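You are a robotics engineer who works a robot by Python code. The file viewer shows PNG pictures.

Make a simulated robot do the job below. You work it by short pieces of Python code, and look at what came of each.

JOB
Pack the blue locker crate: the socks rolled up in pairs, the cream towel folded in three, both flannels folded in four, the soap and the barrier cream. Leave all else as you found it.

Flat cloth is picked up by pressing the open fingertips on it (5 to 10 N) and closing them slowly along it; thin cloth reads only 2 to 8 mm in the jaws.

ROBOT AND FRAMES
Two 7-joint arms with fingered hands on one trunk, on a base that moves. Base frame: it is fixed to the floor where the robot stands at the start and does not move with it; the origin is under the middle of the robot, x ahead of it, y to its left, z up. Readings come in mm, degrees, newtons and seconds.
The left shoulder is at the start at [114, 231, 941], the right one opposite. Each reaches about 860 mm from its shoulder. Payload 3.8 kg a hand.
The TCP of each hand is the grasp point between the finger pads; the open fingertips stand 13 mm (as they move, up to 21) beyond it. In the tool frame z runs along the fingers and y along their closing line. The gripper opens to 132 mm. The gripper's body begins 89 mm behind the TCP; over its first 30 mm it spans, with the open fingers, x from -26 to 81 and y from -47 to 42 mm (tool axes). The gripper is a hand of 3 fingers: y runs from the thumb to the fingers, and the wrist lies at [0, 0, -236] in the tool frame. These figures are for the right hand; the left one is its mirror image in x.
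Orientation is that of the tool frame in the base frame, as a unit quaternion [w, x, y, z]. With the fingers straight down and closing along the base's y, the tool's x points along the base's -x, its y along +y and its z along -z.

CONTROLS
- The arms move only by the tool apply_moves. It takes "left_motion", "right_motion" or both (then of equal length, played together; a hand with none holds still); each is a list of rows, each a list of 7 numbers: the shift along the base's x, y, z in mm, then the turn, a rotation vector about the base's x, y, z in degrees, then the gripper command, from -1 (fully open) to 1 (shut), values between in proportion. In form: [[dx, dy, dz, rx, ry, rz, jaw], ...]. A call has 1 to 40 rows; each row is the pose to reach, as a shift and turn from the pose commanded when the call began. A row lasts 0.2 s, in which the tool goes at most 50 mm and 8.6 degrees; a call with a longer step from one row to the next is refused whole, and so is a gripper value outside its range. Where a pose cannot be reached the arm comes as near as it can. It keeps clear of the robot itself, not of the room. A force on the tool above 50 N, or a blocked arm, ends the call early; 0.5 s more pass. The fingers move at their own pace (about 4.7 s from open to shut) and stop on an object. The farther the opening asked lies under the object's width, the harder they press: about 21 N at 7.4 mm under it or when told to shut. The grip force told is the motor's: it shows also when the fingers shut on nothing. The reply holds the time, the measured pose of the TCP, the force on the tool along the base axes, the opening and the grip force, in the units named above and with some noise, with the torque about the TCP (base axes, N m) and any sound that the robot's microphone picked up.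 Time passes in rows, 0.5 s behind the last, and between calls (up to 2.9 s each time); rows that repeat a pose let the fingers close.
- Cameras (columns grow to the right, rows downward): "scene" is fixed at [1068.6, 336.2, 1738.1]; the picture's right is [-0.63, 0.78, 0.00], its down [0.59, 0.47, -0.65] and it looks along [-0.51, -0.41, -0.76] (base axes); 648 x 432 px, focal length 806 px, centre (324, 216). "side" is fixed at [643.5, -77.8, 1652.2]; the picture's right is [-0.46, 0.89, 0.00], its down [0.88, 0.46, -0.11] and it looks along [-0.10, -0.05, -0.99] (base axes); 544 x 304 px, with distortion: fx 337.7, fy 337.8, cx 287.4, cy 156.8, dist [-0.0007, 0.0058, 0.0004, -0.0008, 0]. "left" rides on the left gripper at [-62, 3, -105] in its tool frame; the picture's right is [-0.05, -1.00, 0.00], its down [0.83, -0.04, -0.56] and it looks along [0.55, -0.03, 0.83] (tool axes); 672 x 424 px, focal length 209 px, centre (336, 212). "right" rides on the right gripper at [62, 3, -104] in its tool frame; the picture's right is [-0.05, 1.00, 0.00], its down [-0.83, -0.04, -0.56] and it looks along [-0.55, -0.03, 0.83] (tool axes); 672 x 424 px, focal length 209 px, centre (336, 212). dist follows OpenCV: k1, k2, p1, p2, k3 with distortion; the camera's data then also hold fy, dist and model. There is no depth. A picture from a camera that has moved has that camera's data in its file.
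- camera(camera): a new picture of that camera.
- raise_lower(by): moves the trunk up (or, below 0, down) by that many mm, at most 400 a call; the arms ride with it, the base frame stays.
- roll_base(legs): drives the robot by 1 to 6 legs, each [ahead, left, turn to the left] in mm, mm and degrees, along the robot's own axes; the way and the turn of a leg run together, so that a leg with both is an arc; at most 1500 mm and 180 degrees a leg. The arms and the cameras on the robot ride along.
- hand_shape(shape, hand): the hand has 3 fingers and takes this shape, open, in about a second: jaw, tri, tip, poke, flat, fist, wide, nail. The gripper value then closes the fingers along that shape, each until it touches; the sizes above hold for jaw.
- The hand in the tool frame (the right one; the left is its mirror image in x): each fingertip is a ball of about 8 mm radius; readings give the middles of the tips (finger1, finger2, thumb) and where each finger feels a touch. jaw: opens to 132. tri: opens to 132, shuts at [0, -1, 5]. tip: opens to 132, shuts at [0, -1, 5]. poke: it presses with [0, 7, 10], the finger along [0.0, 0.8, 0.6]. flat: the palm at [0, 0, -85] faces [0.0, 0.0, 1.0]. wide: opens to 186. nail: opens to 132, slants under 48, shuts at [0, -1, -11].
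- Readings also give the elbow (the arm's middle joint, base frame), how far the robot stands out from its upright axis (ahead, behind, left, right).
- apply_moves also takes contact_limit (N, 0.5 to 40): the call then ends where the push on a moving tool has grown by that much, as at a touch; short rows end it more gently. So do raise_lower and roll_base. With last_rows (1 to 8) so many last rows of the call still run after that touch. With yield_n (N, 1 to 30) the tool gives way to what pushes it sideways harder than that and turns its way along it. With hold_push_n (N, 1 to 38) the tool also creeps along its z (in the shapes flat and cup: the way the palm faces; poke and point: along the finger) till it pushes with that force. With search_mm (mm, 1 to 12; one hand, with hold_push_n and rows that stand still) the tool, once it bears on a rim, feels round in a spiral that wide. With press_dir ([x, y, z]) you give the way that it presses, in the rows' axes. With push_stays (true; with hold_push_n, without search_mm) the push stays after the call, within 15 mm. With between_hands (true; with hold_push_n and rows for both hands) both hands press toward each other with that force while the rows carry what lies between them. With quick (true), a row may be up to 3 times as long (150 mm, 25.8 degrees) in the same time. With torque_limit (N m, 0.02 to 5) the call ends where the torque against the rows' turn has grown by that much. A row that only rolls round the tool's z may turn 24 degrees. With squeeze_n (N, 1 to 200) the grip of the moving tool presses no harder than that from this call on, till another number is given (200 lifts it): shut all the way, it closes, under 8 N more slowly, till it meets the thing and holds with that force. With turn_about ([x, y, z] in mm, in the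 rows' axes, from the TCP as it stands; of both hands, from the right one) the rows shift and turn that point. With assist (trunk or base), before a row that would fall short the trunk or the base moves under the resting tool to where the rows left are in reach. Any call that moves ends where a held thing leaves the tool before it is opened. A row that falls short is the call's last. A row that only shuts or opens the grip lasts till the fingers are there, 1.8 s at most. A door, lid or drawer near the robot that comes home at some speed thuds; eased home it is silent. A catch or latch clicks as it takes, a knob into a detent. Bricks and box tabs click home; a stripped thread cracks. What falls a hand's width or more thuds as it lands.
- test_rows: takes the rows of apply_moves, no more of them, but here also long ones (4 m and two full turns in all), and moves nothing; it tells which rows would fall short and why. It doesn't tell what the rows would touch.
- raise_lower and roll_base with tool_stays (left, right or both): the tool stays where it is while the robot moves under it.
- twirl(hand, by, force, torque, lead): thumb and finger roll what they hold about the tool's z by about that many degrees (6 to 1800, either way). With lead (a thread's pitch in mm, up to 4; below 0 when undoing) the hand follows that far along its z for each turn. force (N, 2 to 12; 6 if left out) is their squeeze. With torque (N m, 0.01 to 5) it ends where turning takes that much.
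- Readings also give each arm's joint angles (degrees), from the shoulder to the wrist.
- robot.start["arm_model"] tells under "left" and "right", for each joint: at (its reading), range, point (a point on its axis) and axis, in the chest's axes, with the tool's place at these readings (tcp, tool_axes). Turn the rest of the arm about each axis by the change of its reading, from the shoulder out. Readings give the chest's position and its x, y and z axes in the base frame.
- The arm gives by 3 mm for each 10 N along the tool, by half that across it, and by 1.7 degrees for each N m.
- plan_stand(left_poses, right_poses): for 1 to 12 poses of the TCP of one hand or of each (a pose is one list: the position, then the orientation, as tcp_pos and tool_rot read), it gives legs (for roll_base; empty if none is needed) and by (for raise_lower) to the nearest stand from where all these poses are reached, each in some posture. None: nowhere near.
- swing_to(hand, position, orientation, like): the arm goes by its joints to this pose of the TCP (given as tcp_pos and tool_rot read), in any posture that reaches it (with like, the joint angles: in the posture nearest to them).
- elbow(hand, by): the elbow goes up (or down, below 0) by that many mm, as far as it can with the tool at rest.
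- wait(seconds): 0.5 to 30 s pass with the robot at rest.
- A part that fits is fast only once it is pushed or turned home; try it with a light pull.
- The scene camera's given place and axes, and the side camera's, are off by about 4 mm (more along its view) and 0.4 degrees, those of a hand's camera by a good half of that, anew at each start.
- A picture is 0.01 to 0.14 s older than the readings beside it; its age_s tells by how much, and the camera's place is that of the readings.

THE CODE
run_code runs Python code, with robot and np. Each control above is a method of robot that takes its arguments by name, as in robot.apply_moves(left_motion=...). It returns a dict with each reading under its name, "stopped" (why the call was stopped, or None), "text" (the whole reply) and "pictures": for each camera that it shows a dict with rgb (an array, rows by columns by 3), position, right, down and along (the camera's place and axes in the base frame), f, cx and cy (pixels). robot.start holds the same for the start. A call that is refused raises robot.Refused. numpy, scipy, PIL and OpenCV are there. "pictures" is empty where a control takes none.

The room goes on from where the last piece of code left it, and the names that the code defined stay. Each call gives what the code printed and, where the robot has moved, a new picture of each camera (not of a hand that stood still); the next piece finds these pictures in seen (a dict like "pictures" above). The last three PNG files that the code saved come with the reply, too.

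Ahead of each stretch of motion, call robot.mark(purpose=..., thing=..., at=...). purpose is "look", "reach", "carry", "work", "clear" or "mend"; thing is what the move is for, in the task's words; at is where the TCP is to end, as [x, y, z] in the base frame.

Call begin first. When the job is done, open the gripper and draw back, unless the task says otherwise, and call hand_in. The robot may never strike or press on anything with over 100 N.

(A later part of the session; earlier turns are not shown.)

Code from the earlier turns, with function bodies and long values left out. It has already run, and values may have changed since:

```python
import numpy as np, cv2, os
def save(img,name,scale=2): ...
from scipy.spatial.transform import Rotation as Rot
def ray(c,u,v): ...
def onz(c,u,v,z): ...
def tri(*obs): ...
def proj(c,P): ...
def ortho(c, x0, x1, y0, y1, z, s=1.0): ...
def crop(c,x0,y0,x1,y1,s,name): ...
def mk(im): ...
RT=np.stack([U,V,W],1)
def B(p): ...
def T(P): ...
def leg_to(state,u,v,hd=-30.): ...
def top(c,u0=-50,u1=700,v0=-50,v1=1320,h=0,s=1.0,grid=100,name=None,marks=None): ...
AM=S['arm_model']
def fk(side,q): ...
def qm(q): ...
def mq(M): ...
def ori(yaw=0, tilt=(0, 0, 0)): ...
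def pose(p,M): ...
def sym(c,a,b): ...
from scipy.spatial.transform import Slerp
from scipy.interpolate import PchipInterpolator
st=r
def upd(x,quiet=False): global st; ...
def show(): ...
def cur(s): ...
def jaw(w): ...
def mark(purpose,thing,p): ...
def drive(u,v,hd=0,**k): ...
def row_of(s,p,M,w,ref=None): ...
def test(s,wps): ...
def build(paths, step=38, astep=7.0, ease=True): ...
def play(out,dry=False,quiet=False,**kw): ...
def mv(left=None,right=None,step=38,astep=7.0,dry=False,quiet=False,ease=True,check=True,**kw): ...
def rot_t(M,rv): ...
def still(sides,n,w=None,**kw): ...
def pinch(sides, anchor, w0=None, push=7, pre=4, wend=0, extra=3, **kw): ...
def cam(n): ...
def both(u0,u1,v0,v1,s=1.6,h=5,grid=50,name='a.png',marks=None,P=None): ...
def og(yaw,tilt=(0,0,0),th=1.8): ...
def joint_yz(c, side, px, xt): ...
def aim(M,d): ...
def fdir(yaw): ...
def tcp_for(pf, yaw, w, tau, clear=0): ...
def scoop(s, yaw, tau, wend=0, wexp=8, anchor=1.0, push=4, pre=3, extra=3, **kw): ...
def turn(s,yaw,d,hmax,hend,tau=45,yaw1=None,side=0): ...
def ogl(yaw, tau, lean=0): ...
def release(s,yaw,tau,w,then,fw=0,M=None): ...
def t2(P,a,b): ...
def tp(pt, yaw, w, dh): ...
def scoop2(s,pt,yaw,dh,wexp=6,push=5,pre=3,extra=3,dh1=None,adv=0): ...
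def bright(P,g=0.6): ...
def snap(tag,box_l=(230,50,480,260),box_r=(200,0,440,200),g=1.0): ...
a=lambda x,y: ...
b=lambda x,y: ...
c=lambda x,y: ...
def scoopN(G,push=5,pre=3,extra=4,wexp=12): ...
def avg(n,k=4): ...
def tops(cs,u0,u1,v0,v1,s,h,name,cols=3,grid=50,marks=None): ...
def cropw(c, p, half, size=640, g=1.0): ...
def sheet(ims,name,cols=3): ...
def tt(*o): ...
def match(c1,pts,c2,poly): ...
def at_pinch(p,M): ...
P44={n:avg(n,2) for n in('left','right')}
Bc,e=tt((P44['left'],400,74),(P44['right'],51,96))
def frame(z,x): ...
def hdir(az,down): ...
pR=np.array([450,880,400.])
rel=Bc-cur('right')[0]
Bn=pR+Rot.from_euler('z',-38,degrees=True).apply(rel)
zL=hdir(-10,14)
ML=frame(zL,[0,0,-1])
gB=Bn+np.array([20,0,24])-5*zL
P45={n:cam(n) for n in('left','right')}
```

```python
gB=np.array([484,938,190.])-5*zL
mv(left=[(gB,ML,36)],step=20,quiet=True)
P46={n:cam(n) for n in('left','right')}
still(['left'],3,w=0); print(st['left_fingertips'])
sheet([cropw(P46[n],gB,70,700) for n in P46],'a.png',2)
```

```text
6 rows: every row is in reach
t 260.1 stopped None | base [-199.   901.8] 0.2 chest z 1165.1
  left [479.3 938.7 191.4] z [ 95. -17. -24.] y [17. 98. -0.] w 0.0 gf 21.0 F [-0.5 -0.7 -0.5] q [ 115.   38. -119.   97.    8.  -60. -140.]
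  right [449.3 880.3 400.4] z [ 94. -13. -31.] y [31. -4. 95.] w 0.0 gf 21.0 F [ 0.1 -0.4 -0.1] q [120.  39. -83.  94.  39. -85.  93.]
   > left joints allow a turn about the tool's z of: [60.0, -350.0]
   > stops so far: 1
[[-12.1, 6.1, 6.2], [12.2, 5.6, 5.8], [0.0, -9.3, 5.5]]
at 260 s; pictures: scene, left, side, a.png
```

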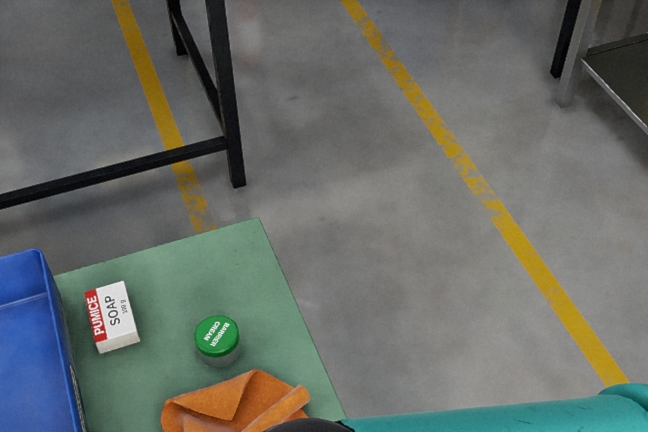

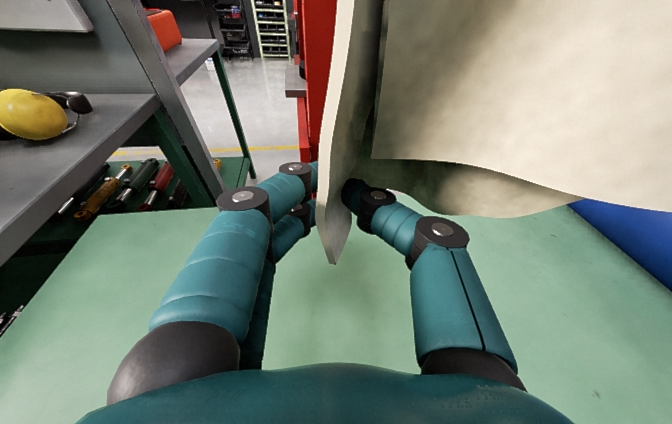

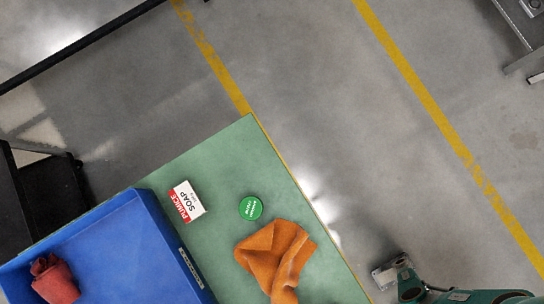

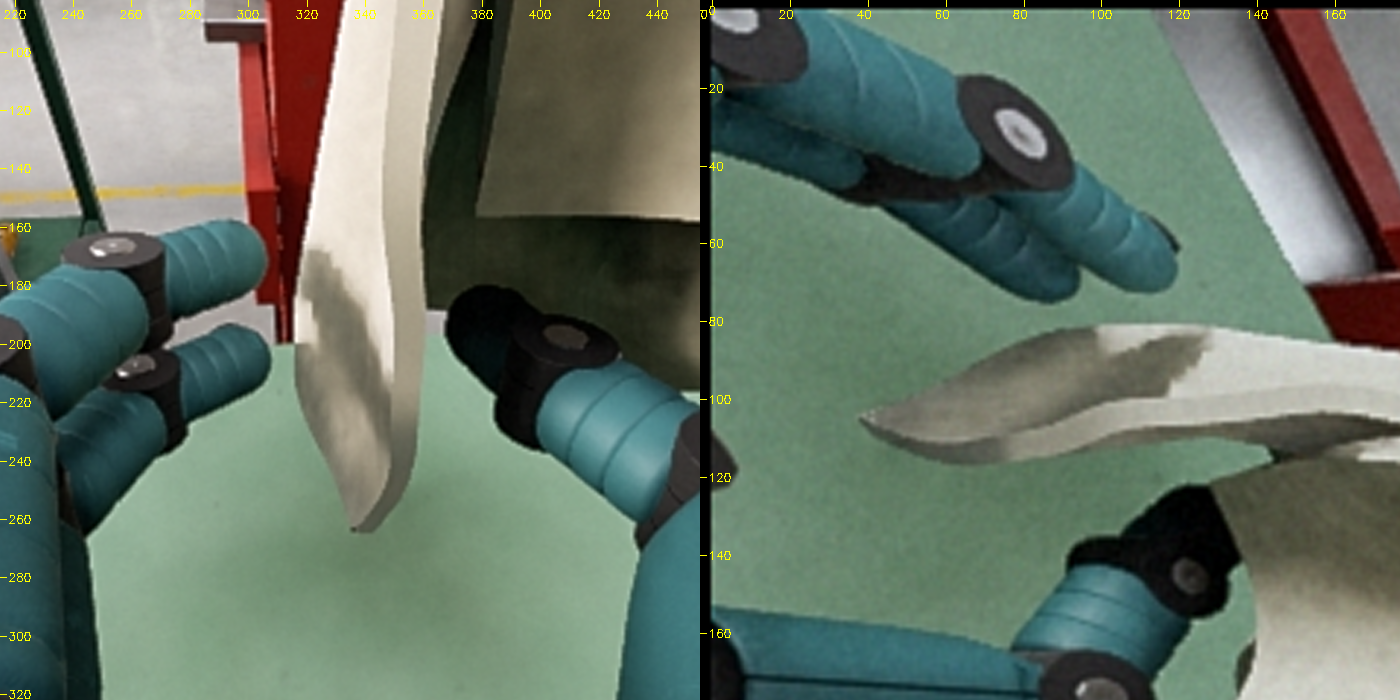

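```python
mark('work','the cream towel (spread it)',[410,1012,400])
MLs=og(-90,th=38); MRs=rot_t(og(-90,th=35),(22,0,0))
print((RT.T@MRs)[:,2])
sl=Slerp([0,1],Rot.from_matrix([cur('left')[1],MLs])); sr=Slerp([0,1],Rot.from_matrix([cur('right')[1],MRs]))
mv(left=[([455,1000,262],sl(.45).as_matrix(),0),([410,1012,400],MLs,0)],right=[([435,838,400],sr(.45).as_matrix(),0),([410,788,400],MRs,0)],step=30)
```

```text
[ 0.6  0.3 -0.8]
15 rows: left hand would fall short: row 8, 9, 10, 11, 12, 13, 14, 15 (row 8: joint 3, 7 at its end (1 is at the shoulder); short by 14.0 mm and 6.0 degrees; another posture of the arm reaches the last pose; with assist the robot looks for a place from which the rows are in reach)
Traceback (most recent call last):
  File "code78", line 6, in <module>
    mv(left=[([455,1000,262],sl(.45).as_matrix(),0),([410,1012,400],MLs,0)],right=[([435,838,400],sr(.45).as_matrix(),0),([410,788,400],MRs,0)],step=30)
    ~~^^^^^^^^^^^^^^^^^^^^^^^^^^^^^^^^^^^^^^^^^^^^^^^^^^^^^^^^^^^^^^^^^^^^^^^^^^^^^^^^^^^^^^^^^^^^^^^^^^^^^^^^^^^^^^^^^^^^^^^^^^^^^^^^^^^^^^^^^^^^^^^^^^
  File "code14", line 53, in mv
    if check and not play(out,dry=True): raise RuntimeError('short')
                                         ^^^^^^^^^^^^^^^^^^^^^^^^^^^
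RuntimeError: short
at 260 s; pictures: scene, side
```

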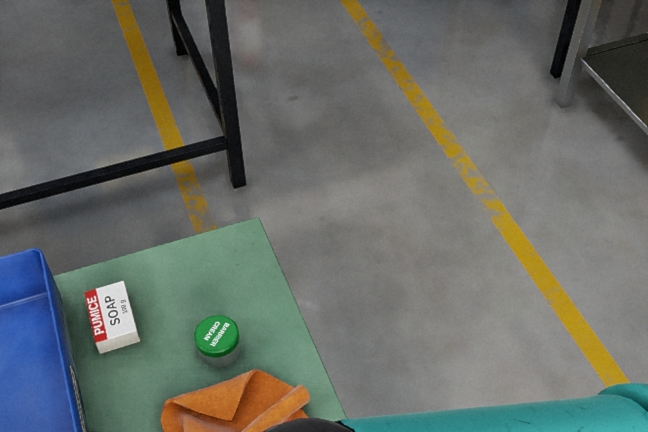

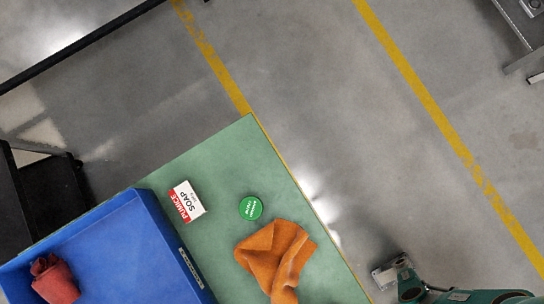

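```python
from scipy.optimize import least_squares
def chest(): return np.array(st['chest position']),np.array(st['chest axes']).T
def fkw(s,q):
    c,C=chest(); p,R_,pts,_=fk(s,q); return T(C@p+c),C@R_,T(pts@C.T+c)
def ik(s,p,M,q0,wq=0.02):
    rg=np.array(AM[s]['range']); q0=np.clip(q0,rg[:,0]+2.1,rg[:,1]-2.1)
    def f(q):
        a,R_,_=fkw(s,q); return np.r_[a-p,4*Rot.from_matrix(R_@M.T).as_rotvec(degrees=True),wq*(q-q0)]
    x=least_squares(f,q0,bounds=(rg[:,0]+2,rg[:,1]-2)); return x.x,np.linalg.norm(x.fun[:6])
q0=np.array(st['left_joint angles'])
q1,e=ik('left',np.array([410,1012,400.]),MLs,np.array([125,55,-90,95,-90,75,-110.])); print(q1,e)
def jpath(s,q0,q1,ks): return [fkw(s,q0+(q1-q0)*k)[:2] for k in ks]
for p,M in jpath('left',q0,q1,np.linspace(0,1,9)): print(p,(RT.T@M)[:,2]*100,(RT.T@M)[:,0]*100)
```

```text
[ 130.6   55.6  -88.1   87.2  -91.5   76.3 -118.6] 0.002422180129257002
[479.2 938.5 191.5] [ 95.5 -16.9 -24.4] [-24.   4. -97.]
[467.9 862.5 237.8] [ 85.4 -47.5 -21. ] [-20.3   6.8 -97.7]
[437.  808.5 276.3] [ 68.2 -69.8 -21.9] [-14.4  16.5 -97.6]
[400.6 781.7 299.6] [ 49.9 -81.4 -29.7] [ -5.   31.5 -94.8]
[372.9 783.4 308.8] [ 36.8 -82.  -44. ] [  6.8  49.5 -86.6]
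[363.6 811.4 312.5] [ 32.8 -72.3 -60.8] [ 17.6  67.9 -71.3]
[373.2 862.2 323. ] [ 38.4 -54.  -74.9] [ 22.4  84.1 -49.2]
[393.5 931.  350.7] [ 50.  -29.1 -81.6] [ 17.1  95.7 -23.7]
[ 410. 1012.  400.] [ 61.6   0.  -78.8] [  0. 100.   0.]
at 260 s; pictures: none, as the robot has not moved
```

```python
def wristpath(s,q0,q1,Ps,ks,k5=None):
    out=[]; q=q0.copy()
    for p,k in zip(Ps,ks):
        qi=q0+(q1-q0)*k
        if k5: qi[4]=q0[4]+(q1[4]-q0[4])*k5(k)
        x=least_squares(lambda a:np.r_[fkw(s,np.r_[a,qi[4:]])[0]-p,0.05*(a-qi[:4])*[1,1,4,1]],q[:4]); q=np.r_[x.x,qi[4:]]
        out.append((p,fkw(s,q)[1],q))
    return out
ks=np.linspace(0,1,9)[1:]
pl0=cur('left')[0]; pr0=cur('right')[0]
PL=PchipInterpolator([0,.45,1],[pl0,[455,1000,262],[410,1012,400]])(ks); PR=PchipInterpolator([0,.45,1],[pr0,[435,838,400],[410,788,400]])(ks)
wp=wristpath('left',q0,q1,PL,ks)
for p,M,q in wp: print(p,(RT.T@M)[:,2]*100,q)
print(np.linalg.norm(PL-PR,axis=1))
Lw=[(p,M,0) for p,M,q in wp[:-1]]+[(PL[-1],MLs,0)]; Rw=[(p,sr(k).as_matrix(),0) for p,k in zip(PR,ks)]
mv(left=Lw,right=Rw,step=30,dry=True)
```

```text
[473.7 961.6 207.4] [ 88.8 -37.  -27.2] [ 112.7   51.1 -115.4  101.5   -4.7  -42.7 -137.4]
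[467.1 981.3 226.4] [ 80.3 -52.5 -28.3] [ 110.6   60.2 -111.8  101.1  -17.1  -25.7 -134.7]
[459.7 995.4 248. ] [ 70.4 -62.9 -33. ] [ 110.4   65.9 -108.1   98.2  -29.5   -8.7 -132. ]
[ 451.7 1001.9  271.9] [ 60.5 -66.8 -43.2] [ 112.6   68.3 -104.3   94.4  -41.9    8.3 -129.4]
[ 442.7 1006.   299.1] [ 53.6 -62.1 -57.2] [ 116.7   68.2 -100.3   90.9  -54.3   25.3 -126.7]
[ 432.6 1009.2  329.7] [ 51.4 -48.1 -71. ] [ 121.8   66.   -96.3   88.5  -66.7   42.3 -124. ]
[ 421.7 1011.3  363.5] [ 54.7 -26.3 -79.5] [ 126.8   61.6  -92.2   87.4  -79.1   59.3 -121.3]
[ 410. 1012.  400.] [ 61.6   0.  -78.8] [ 130.6   55.6  -88.1   87.2  -91.5   76.3 -118.6]
[216.  215.3 215.  212.5 210.4 211.  215.2 224. ]
18 rows: every row is in reach
at 260 s; pictures: scene, side
```

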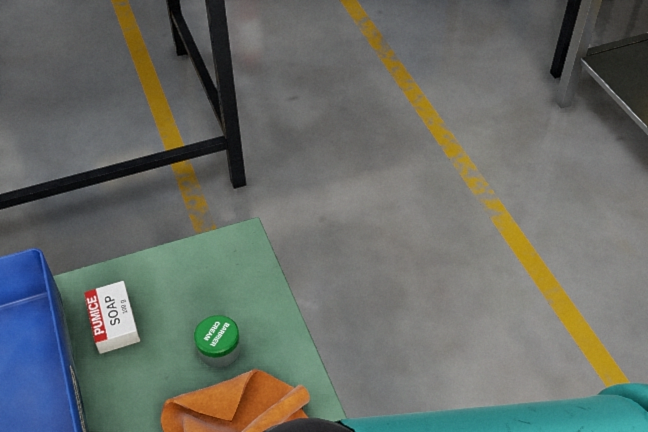

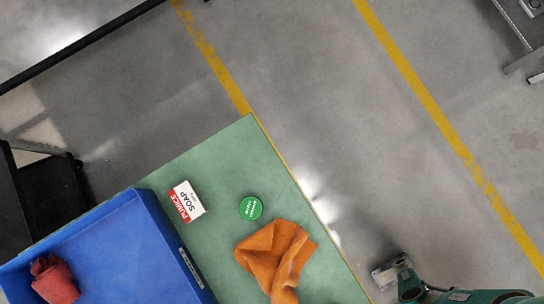

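```python
mv(left=Lw,right=Rw,step=30,check=False)
```

```text
t 264.4 stopped None | base [-199.   901.8] 0.2 chest z 1165.0
  left [ 409.7 1012.5  399.7] z [ 62.  -1. -79.] y [79.  0. 62.] w 0.0 gf 21.3 F [-0.7 -0.3 -0.8] q [ 150.   52. -120.   87.  -72.   57. -122.]
  right [411.4 788.4 400. ] z [ 57.  31. -76.] y [ 82. -22.  53.] w 0.0 gf 20.9 F [-0.2  0.1  0.1] q [112.  62. -63.  89.  89. -74.  64.]
   > left joints allow a turn about the tool's z of: [50.0, -300.0]
   > right joints allow a turn about the tool's z of: [110.0, -230.0]
   > stops so far: 1
at 264 s; pictures: scene, right, left, side
```

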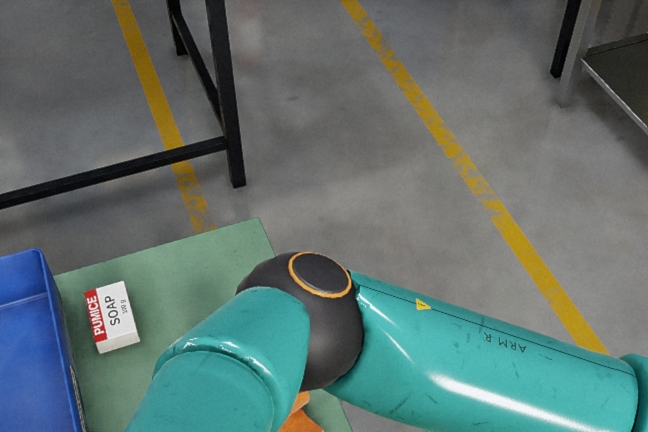

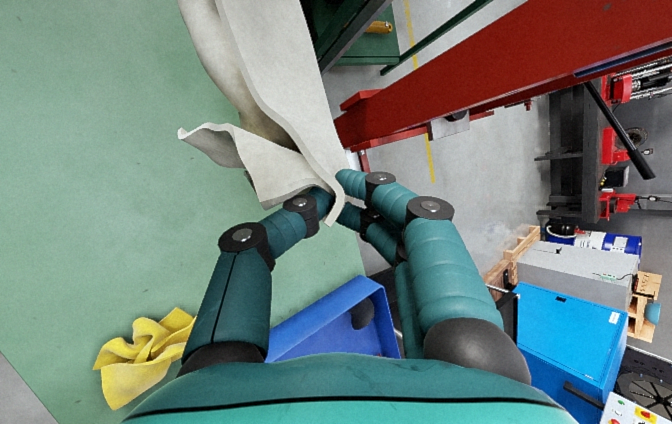

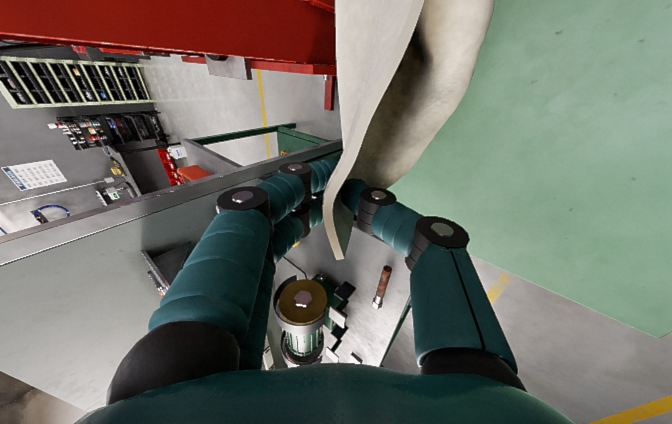

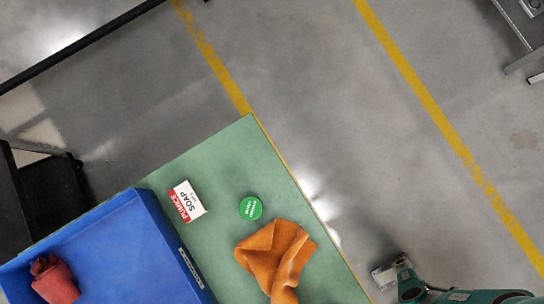

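```python
mark('mend','the cream towel (free the caught fold)',[300,800,190])
p,M=cur('right'); zR=(RT.T@M)[:,2]
MV=frame(hdir(55,8),[0,0,1])
mv(right=[(p-zR*4,None,44,0.8),(p-zR*45+[0,-10,0],None,44,20),([300,770,330],frame(hdir(45,22),[-0.3,0.3,1]),44),([300,800,190],MV,44)],ease=False)
upd(robot.wait(seconds=1.0),True)
```

```text
17 rows: every row is in reach
t 269.3 stopped None | base [-199.   901.8] 0.2 chest z 1165.7
  left [ 409.7 1012.3  400.6] z [ 62.  -1. -79.] y [79. -0. 62.] w 0.0 gf 21.4 F [-0.6 -0.2 -0.9] q [ 150.   52. -120.   87.  -72.   57. -122.]
  right [299.5 799.8 189.1] z [ 57.  81. -14.] y [ 82. -58.   0.] w 43.8 gf 0.1 F [ 0.4 -0.2  0.1] q [ 45.  72. -47. 121.  44.  -2. 116.]
   > right joints allow a turn about the tool's z of: [100.0, -360.0]
   > stops so far: 1
at 270 s; pictures: scene, right, side
```

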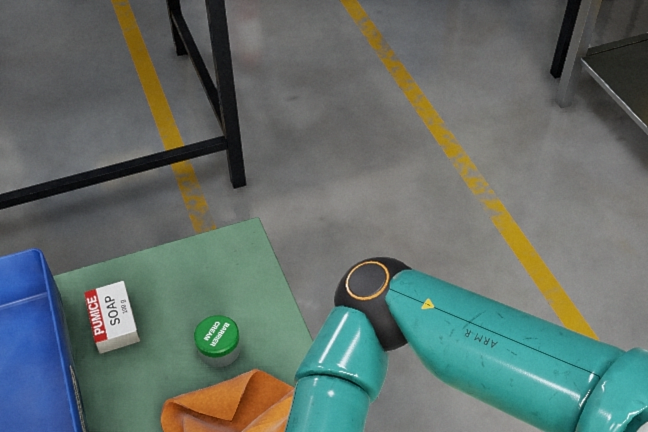

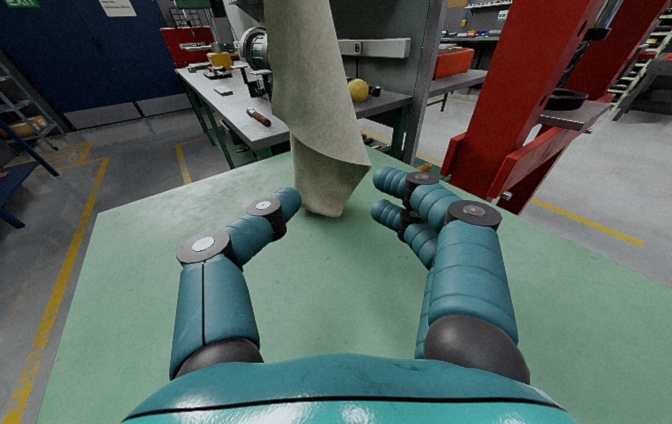

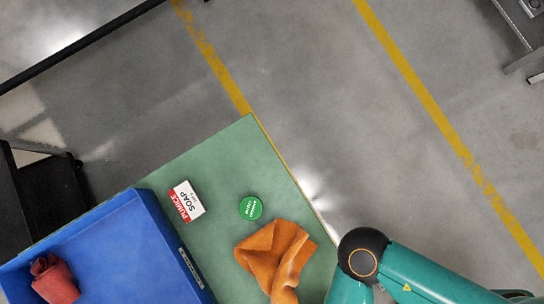

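```python
P47={n:avg(n,2) for n in('left','right')}
crop(P47['right'],230,0,420,240,4.5,'a.png'); save(P47['left']['rgb'],'b.png',2)
```

```text
at 274 s; pictures: a.png, b.png
```

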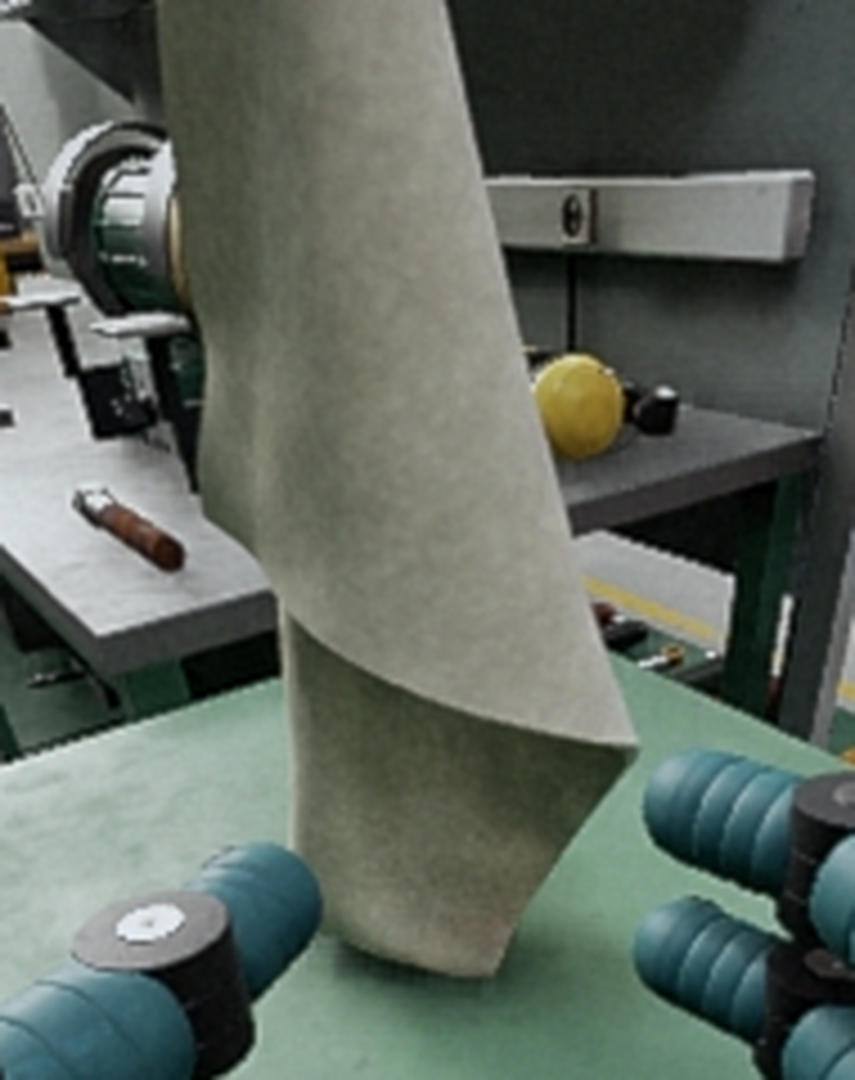

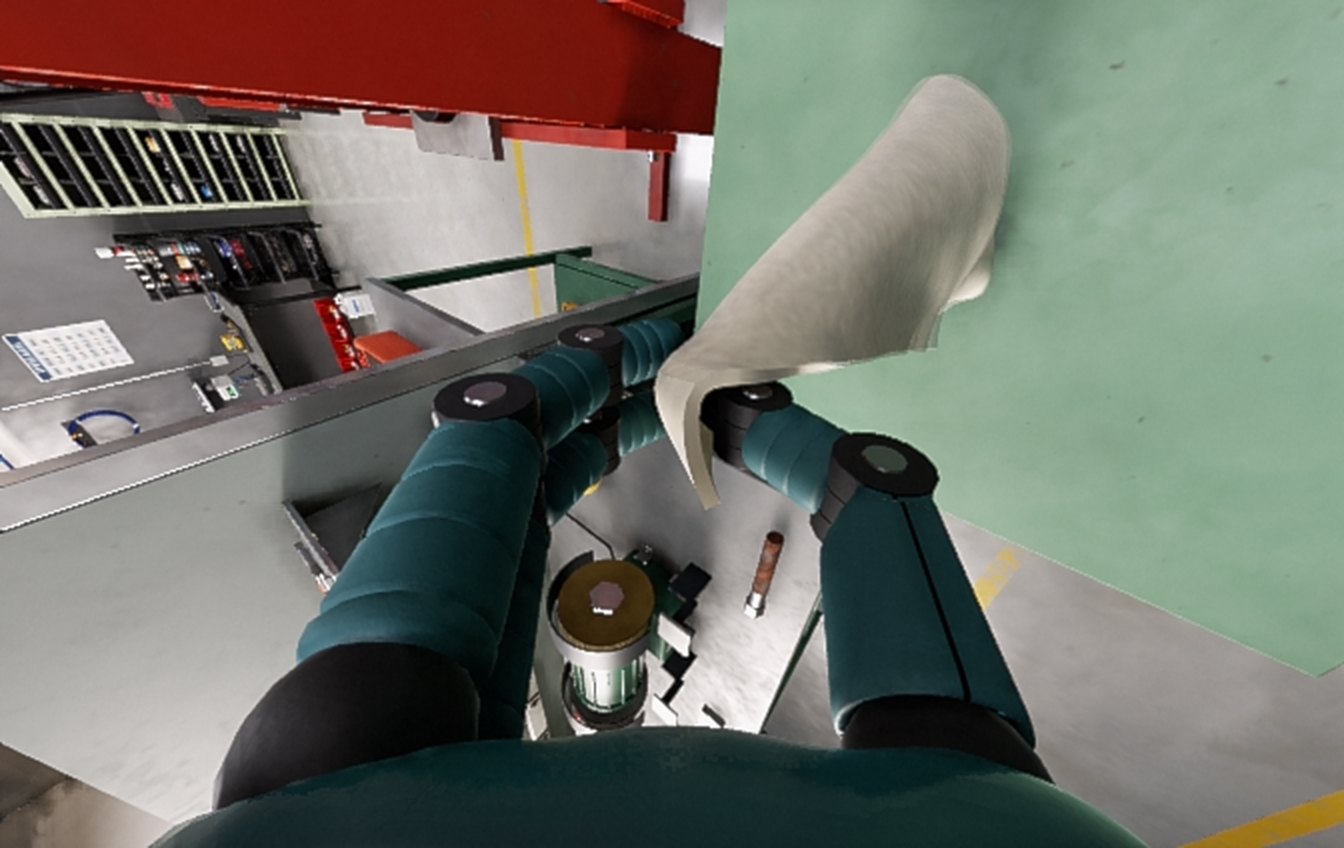

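```python
crop(P47['left'],400,120,520,200,9,'a.png')
Dc,e=tt((P47['left'],468,174),(P47['right'],275,114)); print(Dc,e,np.linalg.norm(Dc-cur('left')[0]))
match(P47['right'],[(275,90),(274,70),(270,50),(266,10)],P47['left'],[(468,174),(455,175),(435,181),(415,185),(390,188),(355,194)])
match(P47['right'],[(285,123),(292,133),(305,144),(330,156),(360,164)],P47['left'],[(468,174),(469,160),(480,143),(497,120),(505,80),(497,55),(480,40),(465,38)])
```

```text
[ 365.  1051.3  167.2] [0.6, 0.6] 239.83345847372328
(275, 90) [ 369.4 1043.   200.1] 0.0
(274, 70) [ 371.3 1036.7  223.9] 0.0
(270, 50) [ 368.6 1029.4  245.2] 0.0
(266, 10) [ 369.5 1019.8  279.9] 0.0
(285, 123) [ 371.6 1036.8  155.8] 0.2
(292, 133) [364.1 998.9 153.4] 0.0
(305, 144) [365.2 964.8 148.2] 0.2
(330, 156) [381.  929.8 139.1] 0.0
(360, 164) [411.6 906.1 126.6] 0.4
at 274 s; pictures: a.png
```

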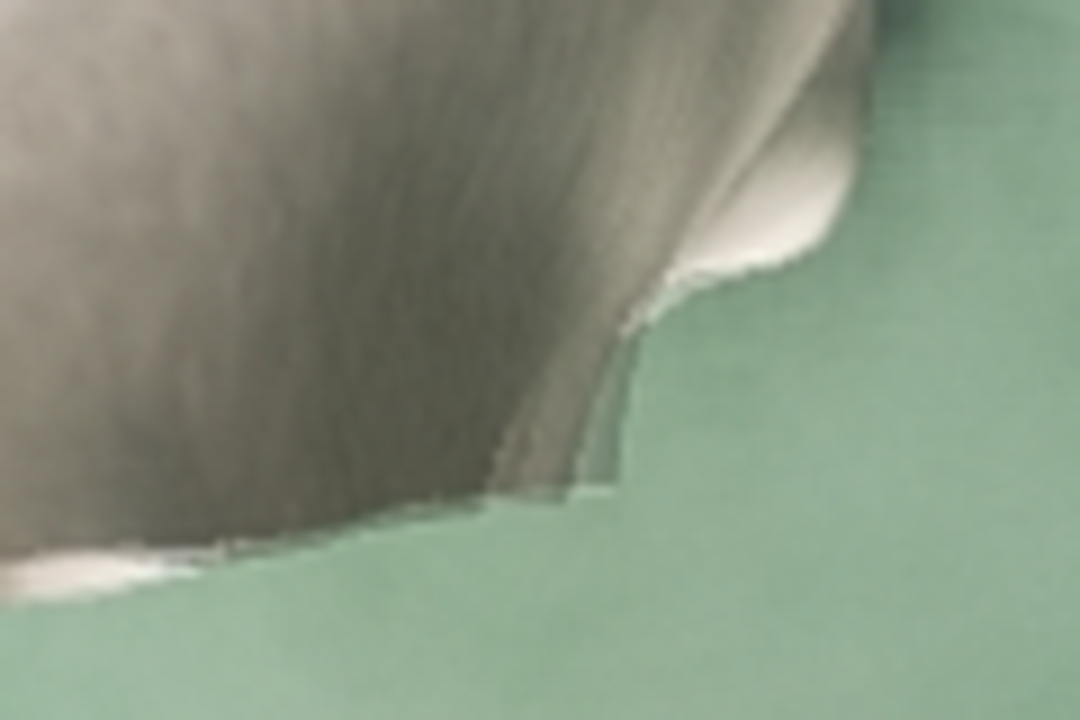

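```python
for tgt in ([430,960,440],[450,930,430],[400,980,420]):
  for yw,ta in((0,38),(15,38),(10,28)):
    print(tgt,yw,ta,end=' ')
    mv(left=[([420,1000,440],og(-45,th=38),0),(tgt,og(yw,th=ta),0)],dry=True)
```

```text
[430, 960, 440] 0 38 14 rows: left hand would fall short: row 10, 11, 12, 13, 14 (row 10: the arm is stretched; short by 7.0 mm and 8.0 degrees; no clear posture reaches the last pose from here; it does with the base 200.0 mm ahead and 0.0 to the left; with assist the robot looks for a place from which the rows are in reach)
[430, 960, 440] 15 38 17 rows: left hand would fall short: row 10, 11, 12, 13, 14, 15, 16, 17 (row 10: the arm is stretched; short by 3.0 mm and 5.0 degrees; no clear posture reaches the last pose from here; it does with the base 141.0 mm ahead and -141.0 to the left; with assist the robot looks for a place from which the rows are in reach)
[430, 960, 440] 10 28 16 rows: left hand would fall short: row 10, 11, 12, 13, 14, 15, 16 (row 10: the arm is stretched; short by 4.0 mm and 6.0 degrees; no clear posture reaches the last pose from here; it does with the base 200.0 mm ahead and 0.0 to the left; with assist the robot looks for a place from which the rows are in reach)
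[450, 930, 430] 0 38 14 rows: left hand would fall short: row 9, 10, 11, 12, 13, 14 (row 9: the arm is stretched; short by 4.0 mm and 3.0 degrees; no clear posture reaches the last pose from here; it does with the base 141.0 mm ahead and -141.0 to the left; with assist the robot looks for a place from which the rows are in reach)
[450, 930, 430] 15 38 17 rows: left hand would fall short: row 10, 11, 12, 13, 14, 15, 16, 17 (row 10: the arm is stretched; short by 5.0 mm and 6.0 degrees; no clear posture reaches the last pose from here; it does with the base 300.0 mm ahead and 0.0 to the left; with assist the robot looks for a place from which the rows are in reach)
[450, 930, 430] 10 28 16 rows: left hand would fall short: row 10, 11, 12, 13, 14, 15, 16 (row 10: the arm is stretched; short by 8.0 mm and 7.0 degrees; no clear posture reaches the last pose from here; it does with the base 300.0 mm ahead and 0.0 to the left; with assist the robot looks for a place from which the rows are in reach)
[400, 980, 420] 0 38 14 rows: left hand would fall short: row 10, 11, 12, 13, 14 (row 10: the arm is stretched; short by 3.0 mm and 6.0 degrees; no clear posture reaches the last pose from here; it does with the base 200.0 mm ahead and 0.0 to the left; it does with the tool turned by [-12.0, -20.0, -18.0] degrees about the base axes; with assist the robot looks for a place from which the rows are in reach)
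[400, 980, 420] 15 38 17 rows: left hand would fall short: row 10, 11, 12, 13, 14, 15, 16, 17 (row 10: the arm is stretched; short by 1.0 mm and 3.0 degrees; no clear posture reaches the last pose from here; it does with the base 200.0 mm ahead and 0.0 to the left; with assist the robot looks for a place from which the rows are in reach)
[400, 980, 420] 10 28 16 rows: left hand would fall short: row 10, 11, 12, 13, 14, 15, 16 (row 10: the arm is stretched; short by 1.0 mm and 4.0 degrees; no clear posture reaches the last pose from here; it does with the base 200.0 mm ahead and 0.0 to the left; with assist the robot looks for a place from which the rows are in reach)
at 277 s; pictures: scene, side
```

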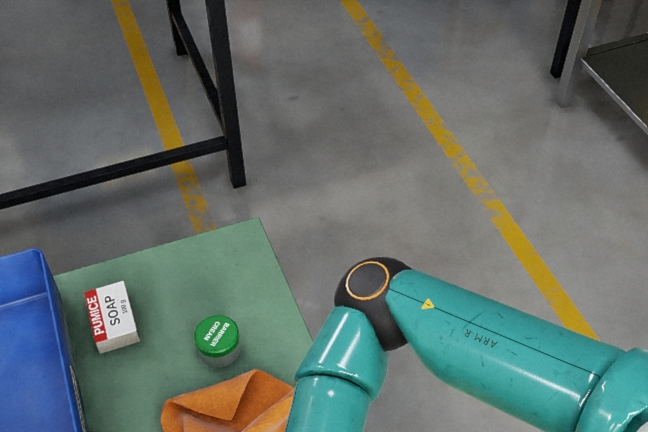

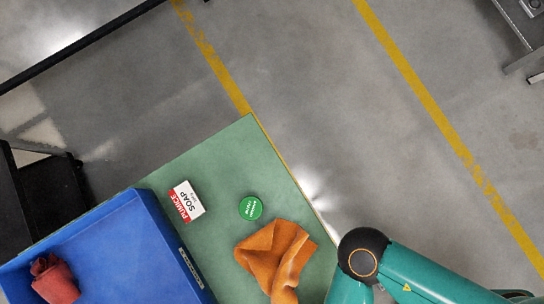

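```python
rel=Dc-cur('left')[0]
for tgt,yw in (([350,1100,392],12),([340,1090,392],20),([360,1100,380],5)):
    Dn=np.array(tgt)+Rot.from_euler('z',yw+90,degrees=True).apply(rel); zR=hdir(28,18); gD=Dn+hdir(yw,0)*20+[0,0,22]-5*zR
    print(tgt,yw,Dn)
    mv(left=[([370,1060,418],og(-40,th=38),0),(tgt,og(yw,th=38),0),(None,)],right=[([270,900,200],frame(hdir(45,14),[0,0,1]),44),(gD-zR*60,frame(zR,[0,0,1]),44),(gD,)],dry=True)
```

```text
[350, 1100, 392] 12 [ 321.  1048.   159.7]
18 rows: every row is in reach
[340, 1090, 392] 20 [ 318.5 1034.5  159.7]
19 rows: every row is in reach
[360, 1100, 380] 5 [ 324.8 1051.9  147.7]
17 rows: every row is in reach
at 277 s; pictures: scene, side
```

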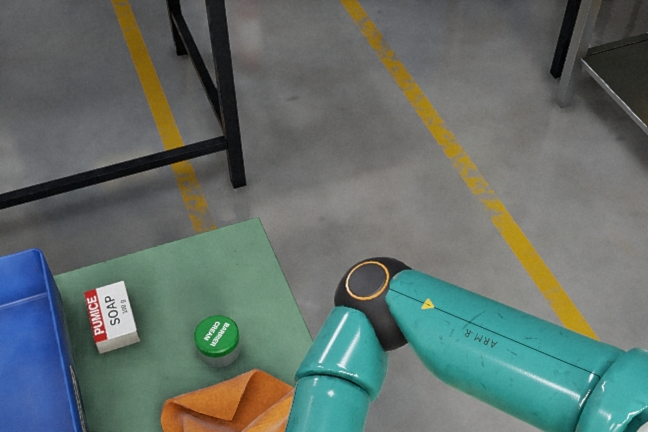

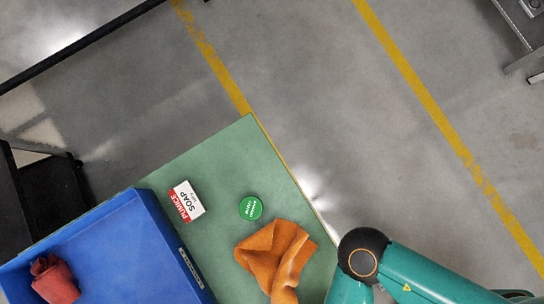

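```python
tgt,yw=[345,1092,392],18
Dn=np.array(tgt)+Rot.from_euler('z',yw+90,degrees=True).apply(rel); zR=hdir(34,17); gD=Dn+hdir(yw,0)*20+[0,0,22]-5*zR
mark('reach','the cream towel (corner)',gD)
mv(left=[([370,1060,420],og(-40,th=38),0),(tgt,og(yw,th=38),0)],right=[([268,885,200],frame(hdir(47,13),[0,0,1]),44),(gD-zR*85,frame(zR,[0,0,1]),44)],astep=6)
upd(robot.wait(seconds=1.0),True)
```

```text
20 rows: every row is in reach
t 281.9 stopped None | base [-199.   901.8] 0.2 chest z 1164.8
  left [ 344.1 1092.3  392.6] z [-18.  59. -79.] y [-23.  76.  62.] w 0.0 gf 20.8 F [-0.8 -0.1 -0.9] q [ 140.   19. -145.   34.  -45.  115.  -59.]
  right [268.8 995.1 209. ] z [ 79.  54. -29.] y [ 56. -83.   0.] w 43.8 gf 0.1 F [ 0.3 -0.3  0.3] q [ 51.  17. -45. 128.  -2. -75. 131.]
   > left joints allow a turn about the tool's z of: [110.0, -230.0]
   > right joints allow a turn about the tool's z of: [70.0, -360.0]
   > stops so far: 1
at 283 s; pictures: scene, right, left, side
```

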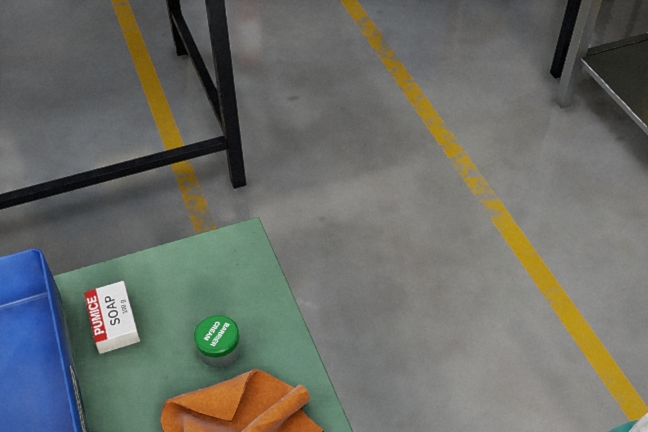

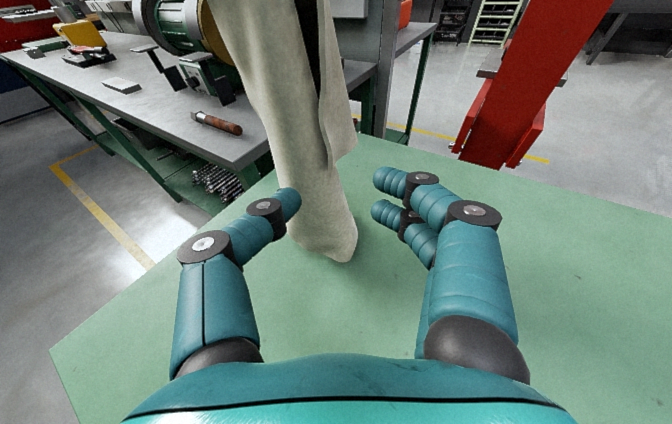

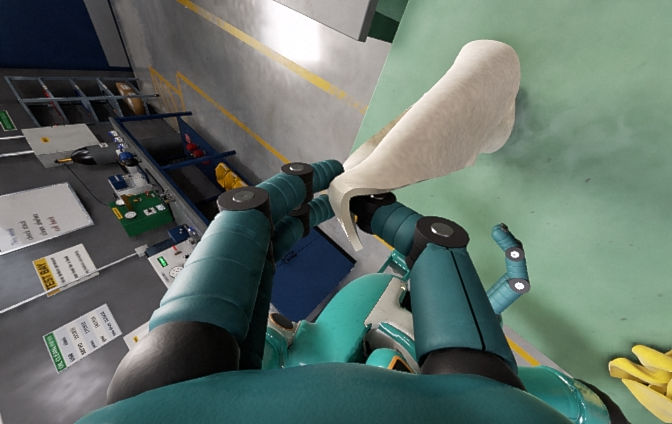

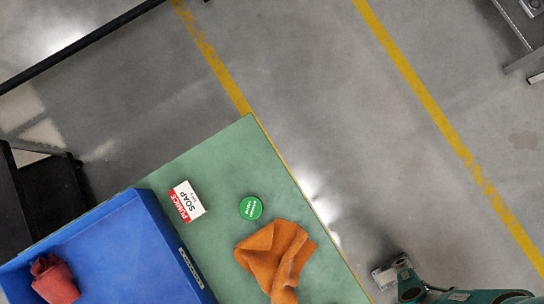

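```python
P48={n:cam(n) for n in('left','right')}
sheet([cropw(P48['right'],[335,1050,190],90,900,g=1.2),cropw(P48['left'],[335,1050,170],90,900,g=1.5)],'a.png',2)
```

```text
at 284 s; pictures: a.png
```

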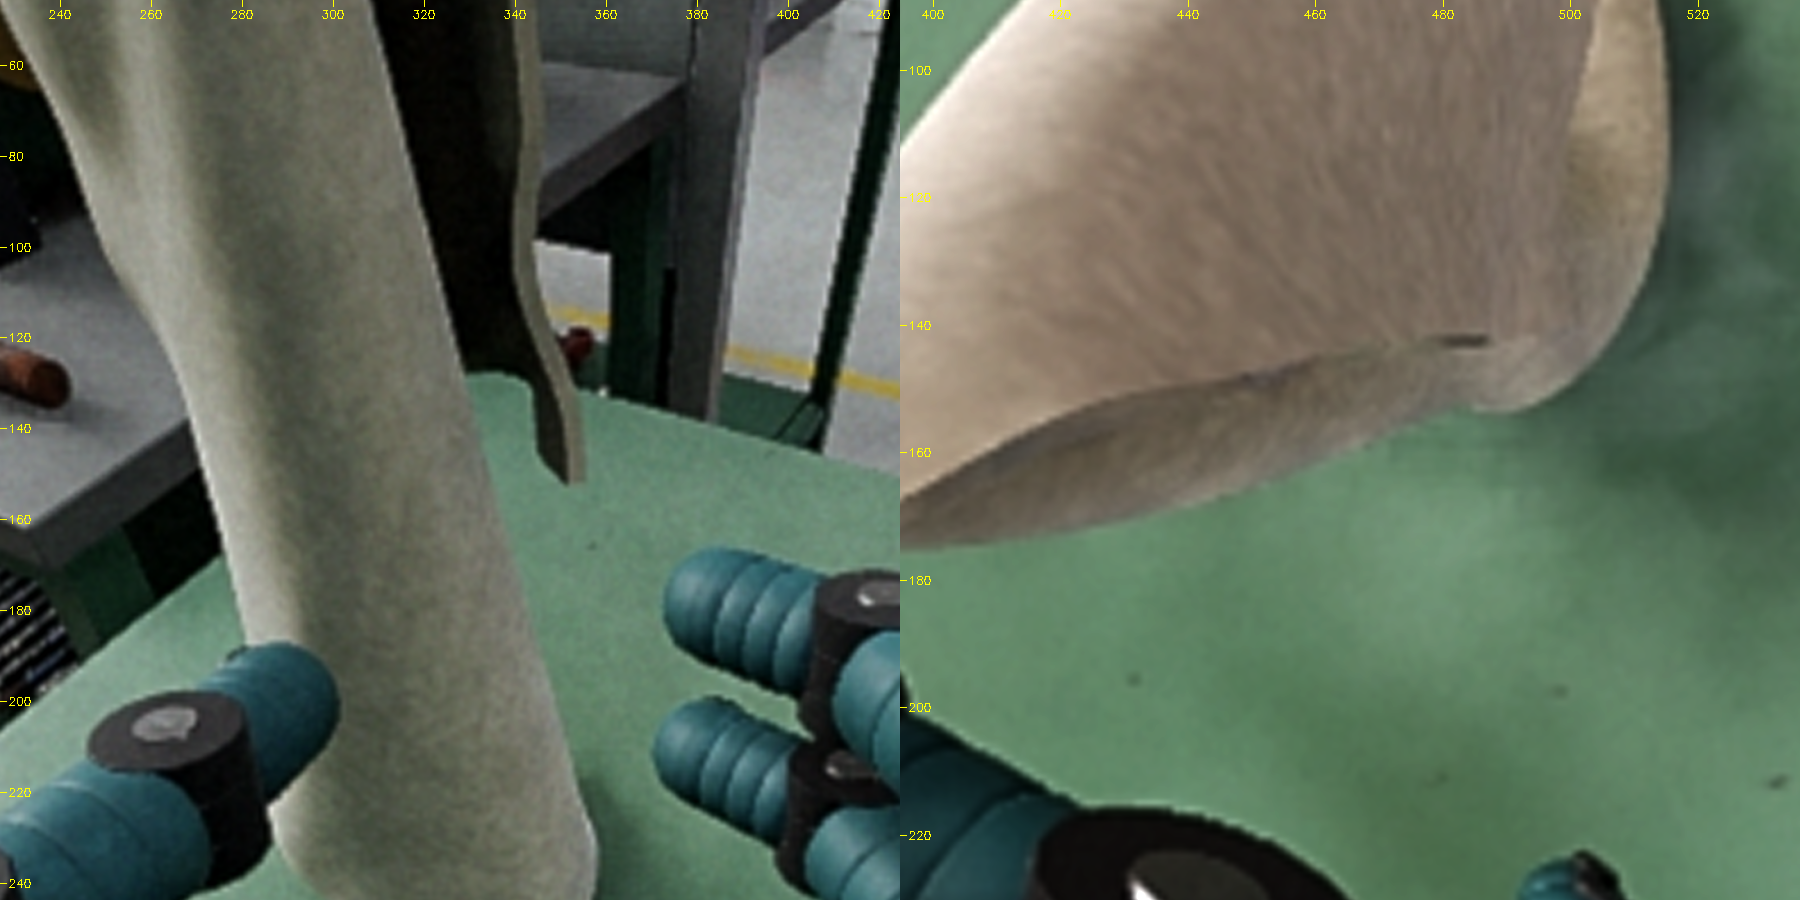

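```python
upd(robot.wait(seconds=4),True)
ims=[];il=[];PP=[]
for i in range(4):
    P={n:cam(n) for n in('right','left')}; PP.append(P)
    ims.append(cropw(P['right'],[345,1055,190],55,480,g=0.9)); il.append(cropw(P['left'],[345,1050,170],55,480,g=1.5))
sheet(ims+il,'a.png',4)
```

```text
at 289 s; pictures: scene, side, a.png
```

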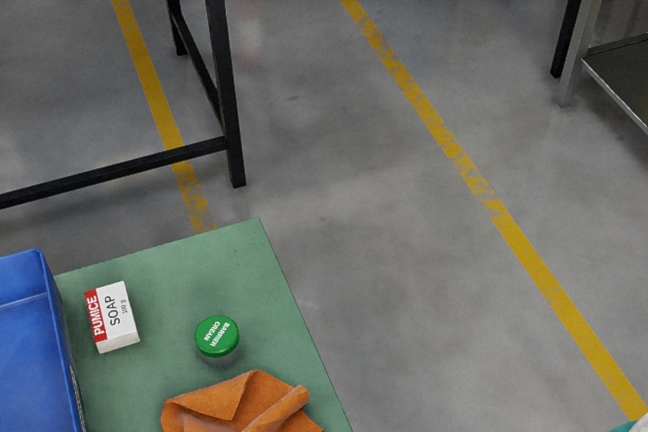

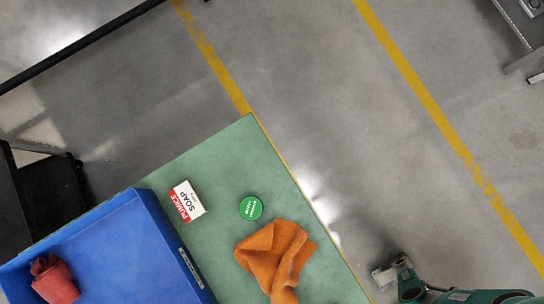

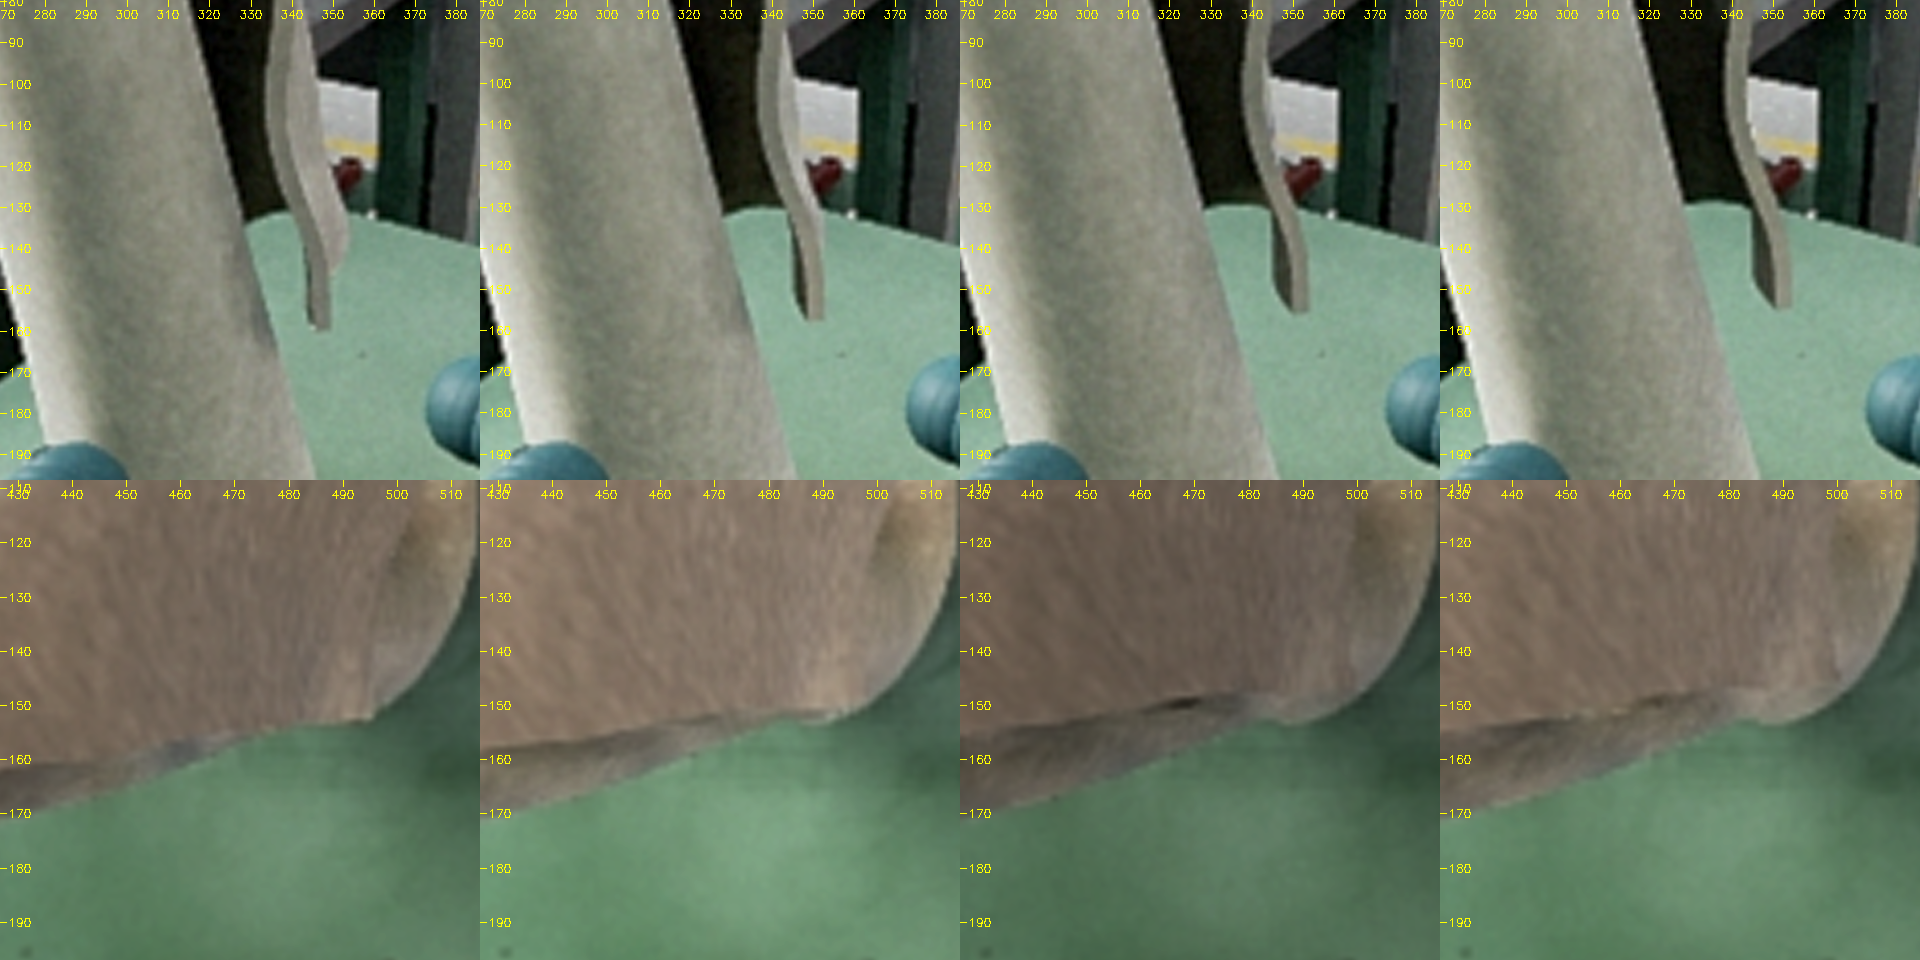

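```python
Dc,e=tt((PP[1]['right'],350,157.5),(PP[1]['left'],497,151)); print(Dc,e,np.linalg.norm(Dc-cur('left')[0]))
print(tt((PP[0]['right'],346.5,160),(PP[0]['left'],495.5,152.5)),tt((PP[3]['right'],352.5,154.5),(PP[3]['left'],501,145)))
zR=hdir(34,17); MD=frame(zR,[0,0,1]); gD=Dc+hdir(34,0)*19+[0,0,22]-5*zR+hdir(124,0)*1
mv(right=[(gD-zR*40,MD,28),(gD,MD,28)],step=14)
P49={n:cam(n) for n in('right','left')}
sheet([cropw(P49['right'],gD,60,700,g=0.9),cropw(P49['left'],gD,70,700,g=1.3)],'a.png',2)
```

```text
[ 357.  1032.3  168.3] [4.3, 4.3] 232.64636153521317
(array([ 354. , 1033.2,  166.7]), [5.4, 5.4]) (array([ 364. , 1033.4,  167.3]), [4.3, 4.3])
10 rows: every row is in reach
t 291.5 stopped None | base [-199.   901.8] 0.2 chest z 1165.1
  left [ 344.1 1092.   392.9] z [-18.  59. -79.] y [-22.  76.  62.] w 0.0 gf 21.0 F [-0.9  0.  -1.1] q [ 140.   19. -145.   34.  -45.  115.  -59.]
  right [ 368.5 1041.2  191.3] z [ 79.  54. -29.] y [ 56. -83.  -0.] w 27.8 gf 0.0 F [ 0.1 -0.6  0.2] q [ 59.  12. -43. 102.   2. -59. 130.]
   > right joints allow a turn about the tool's z of: [80.0, -360.0]
   > stops so far: 1
at 292 s; pictures: scene, right, side, a.png
```

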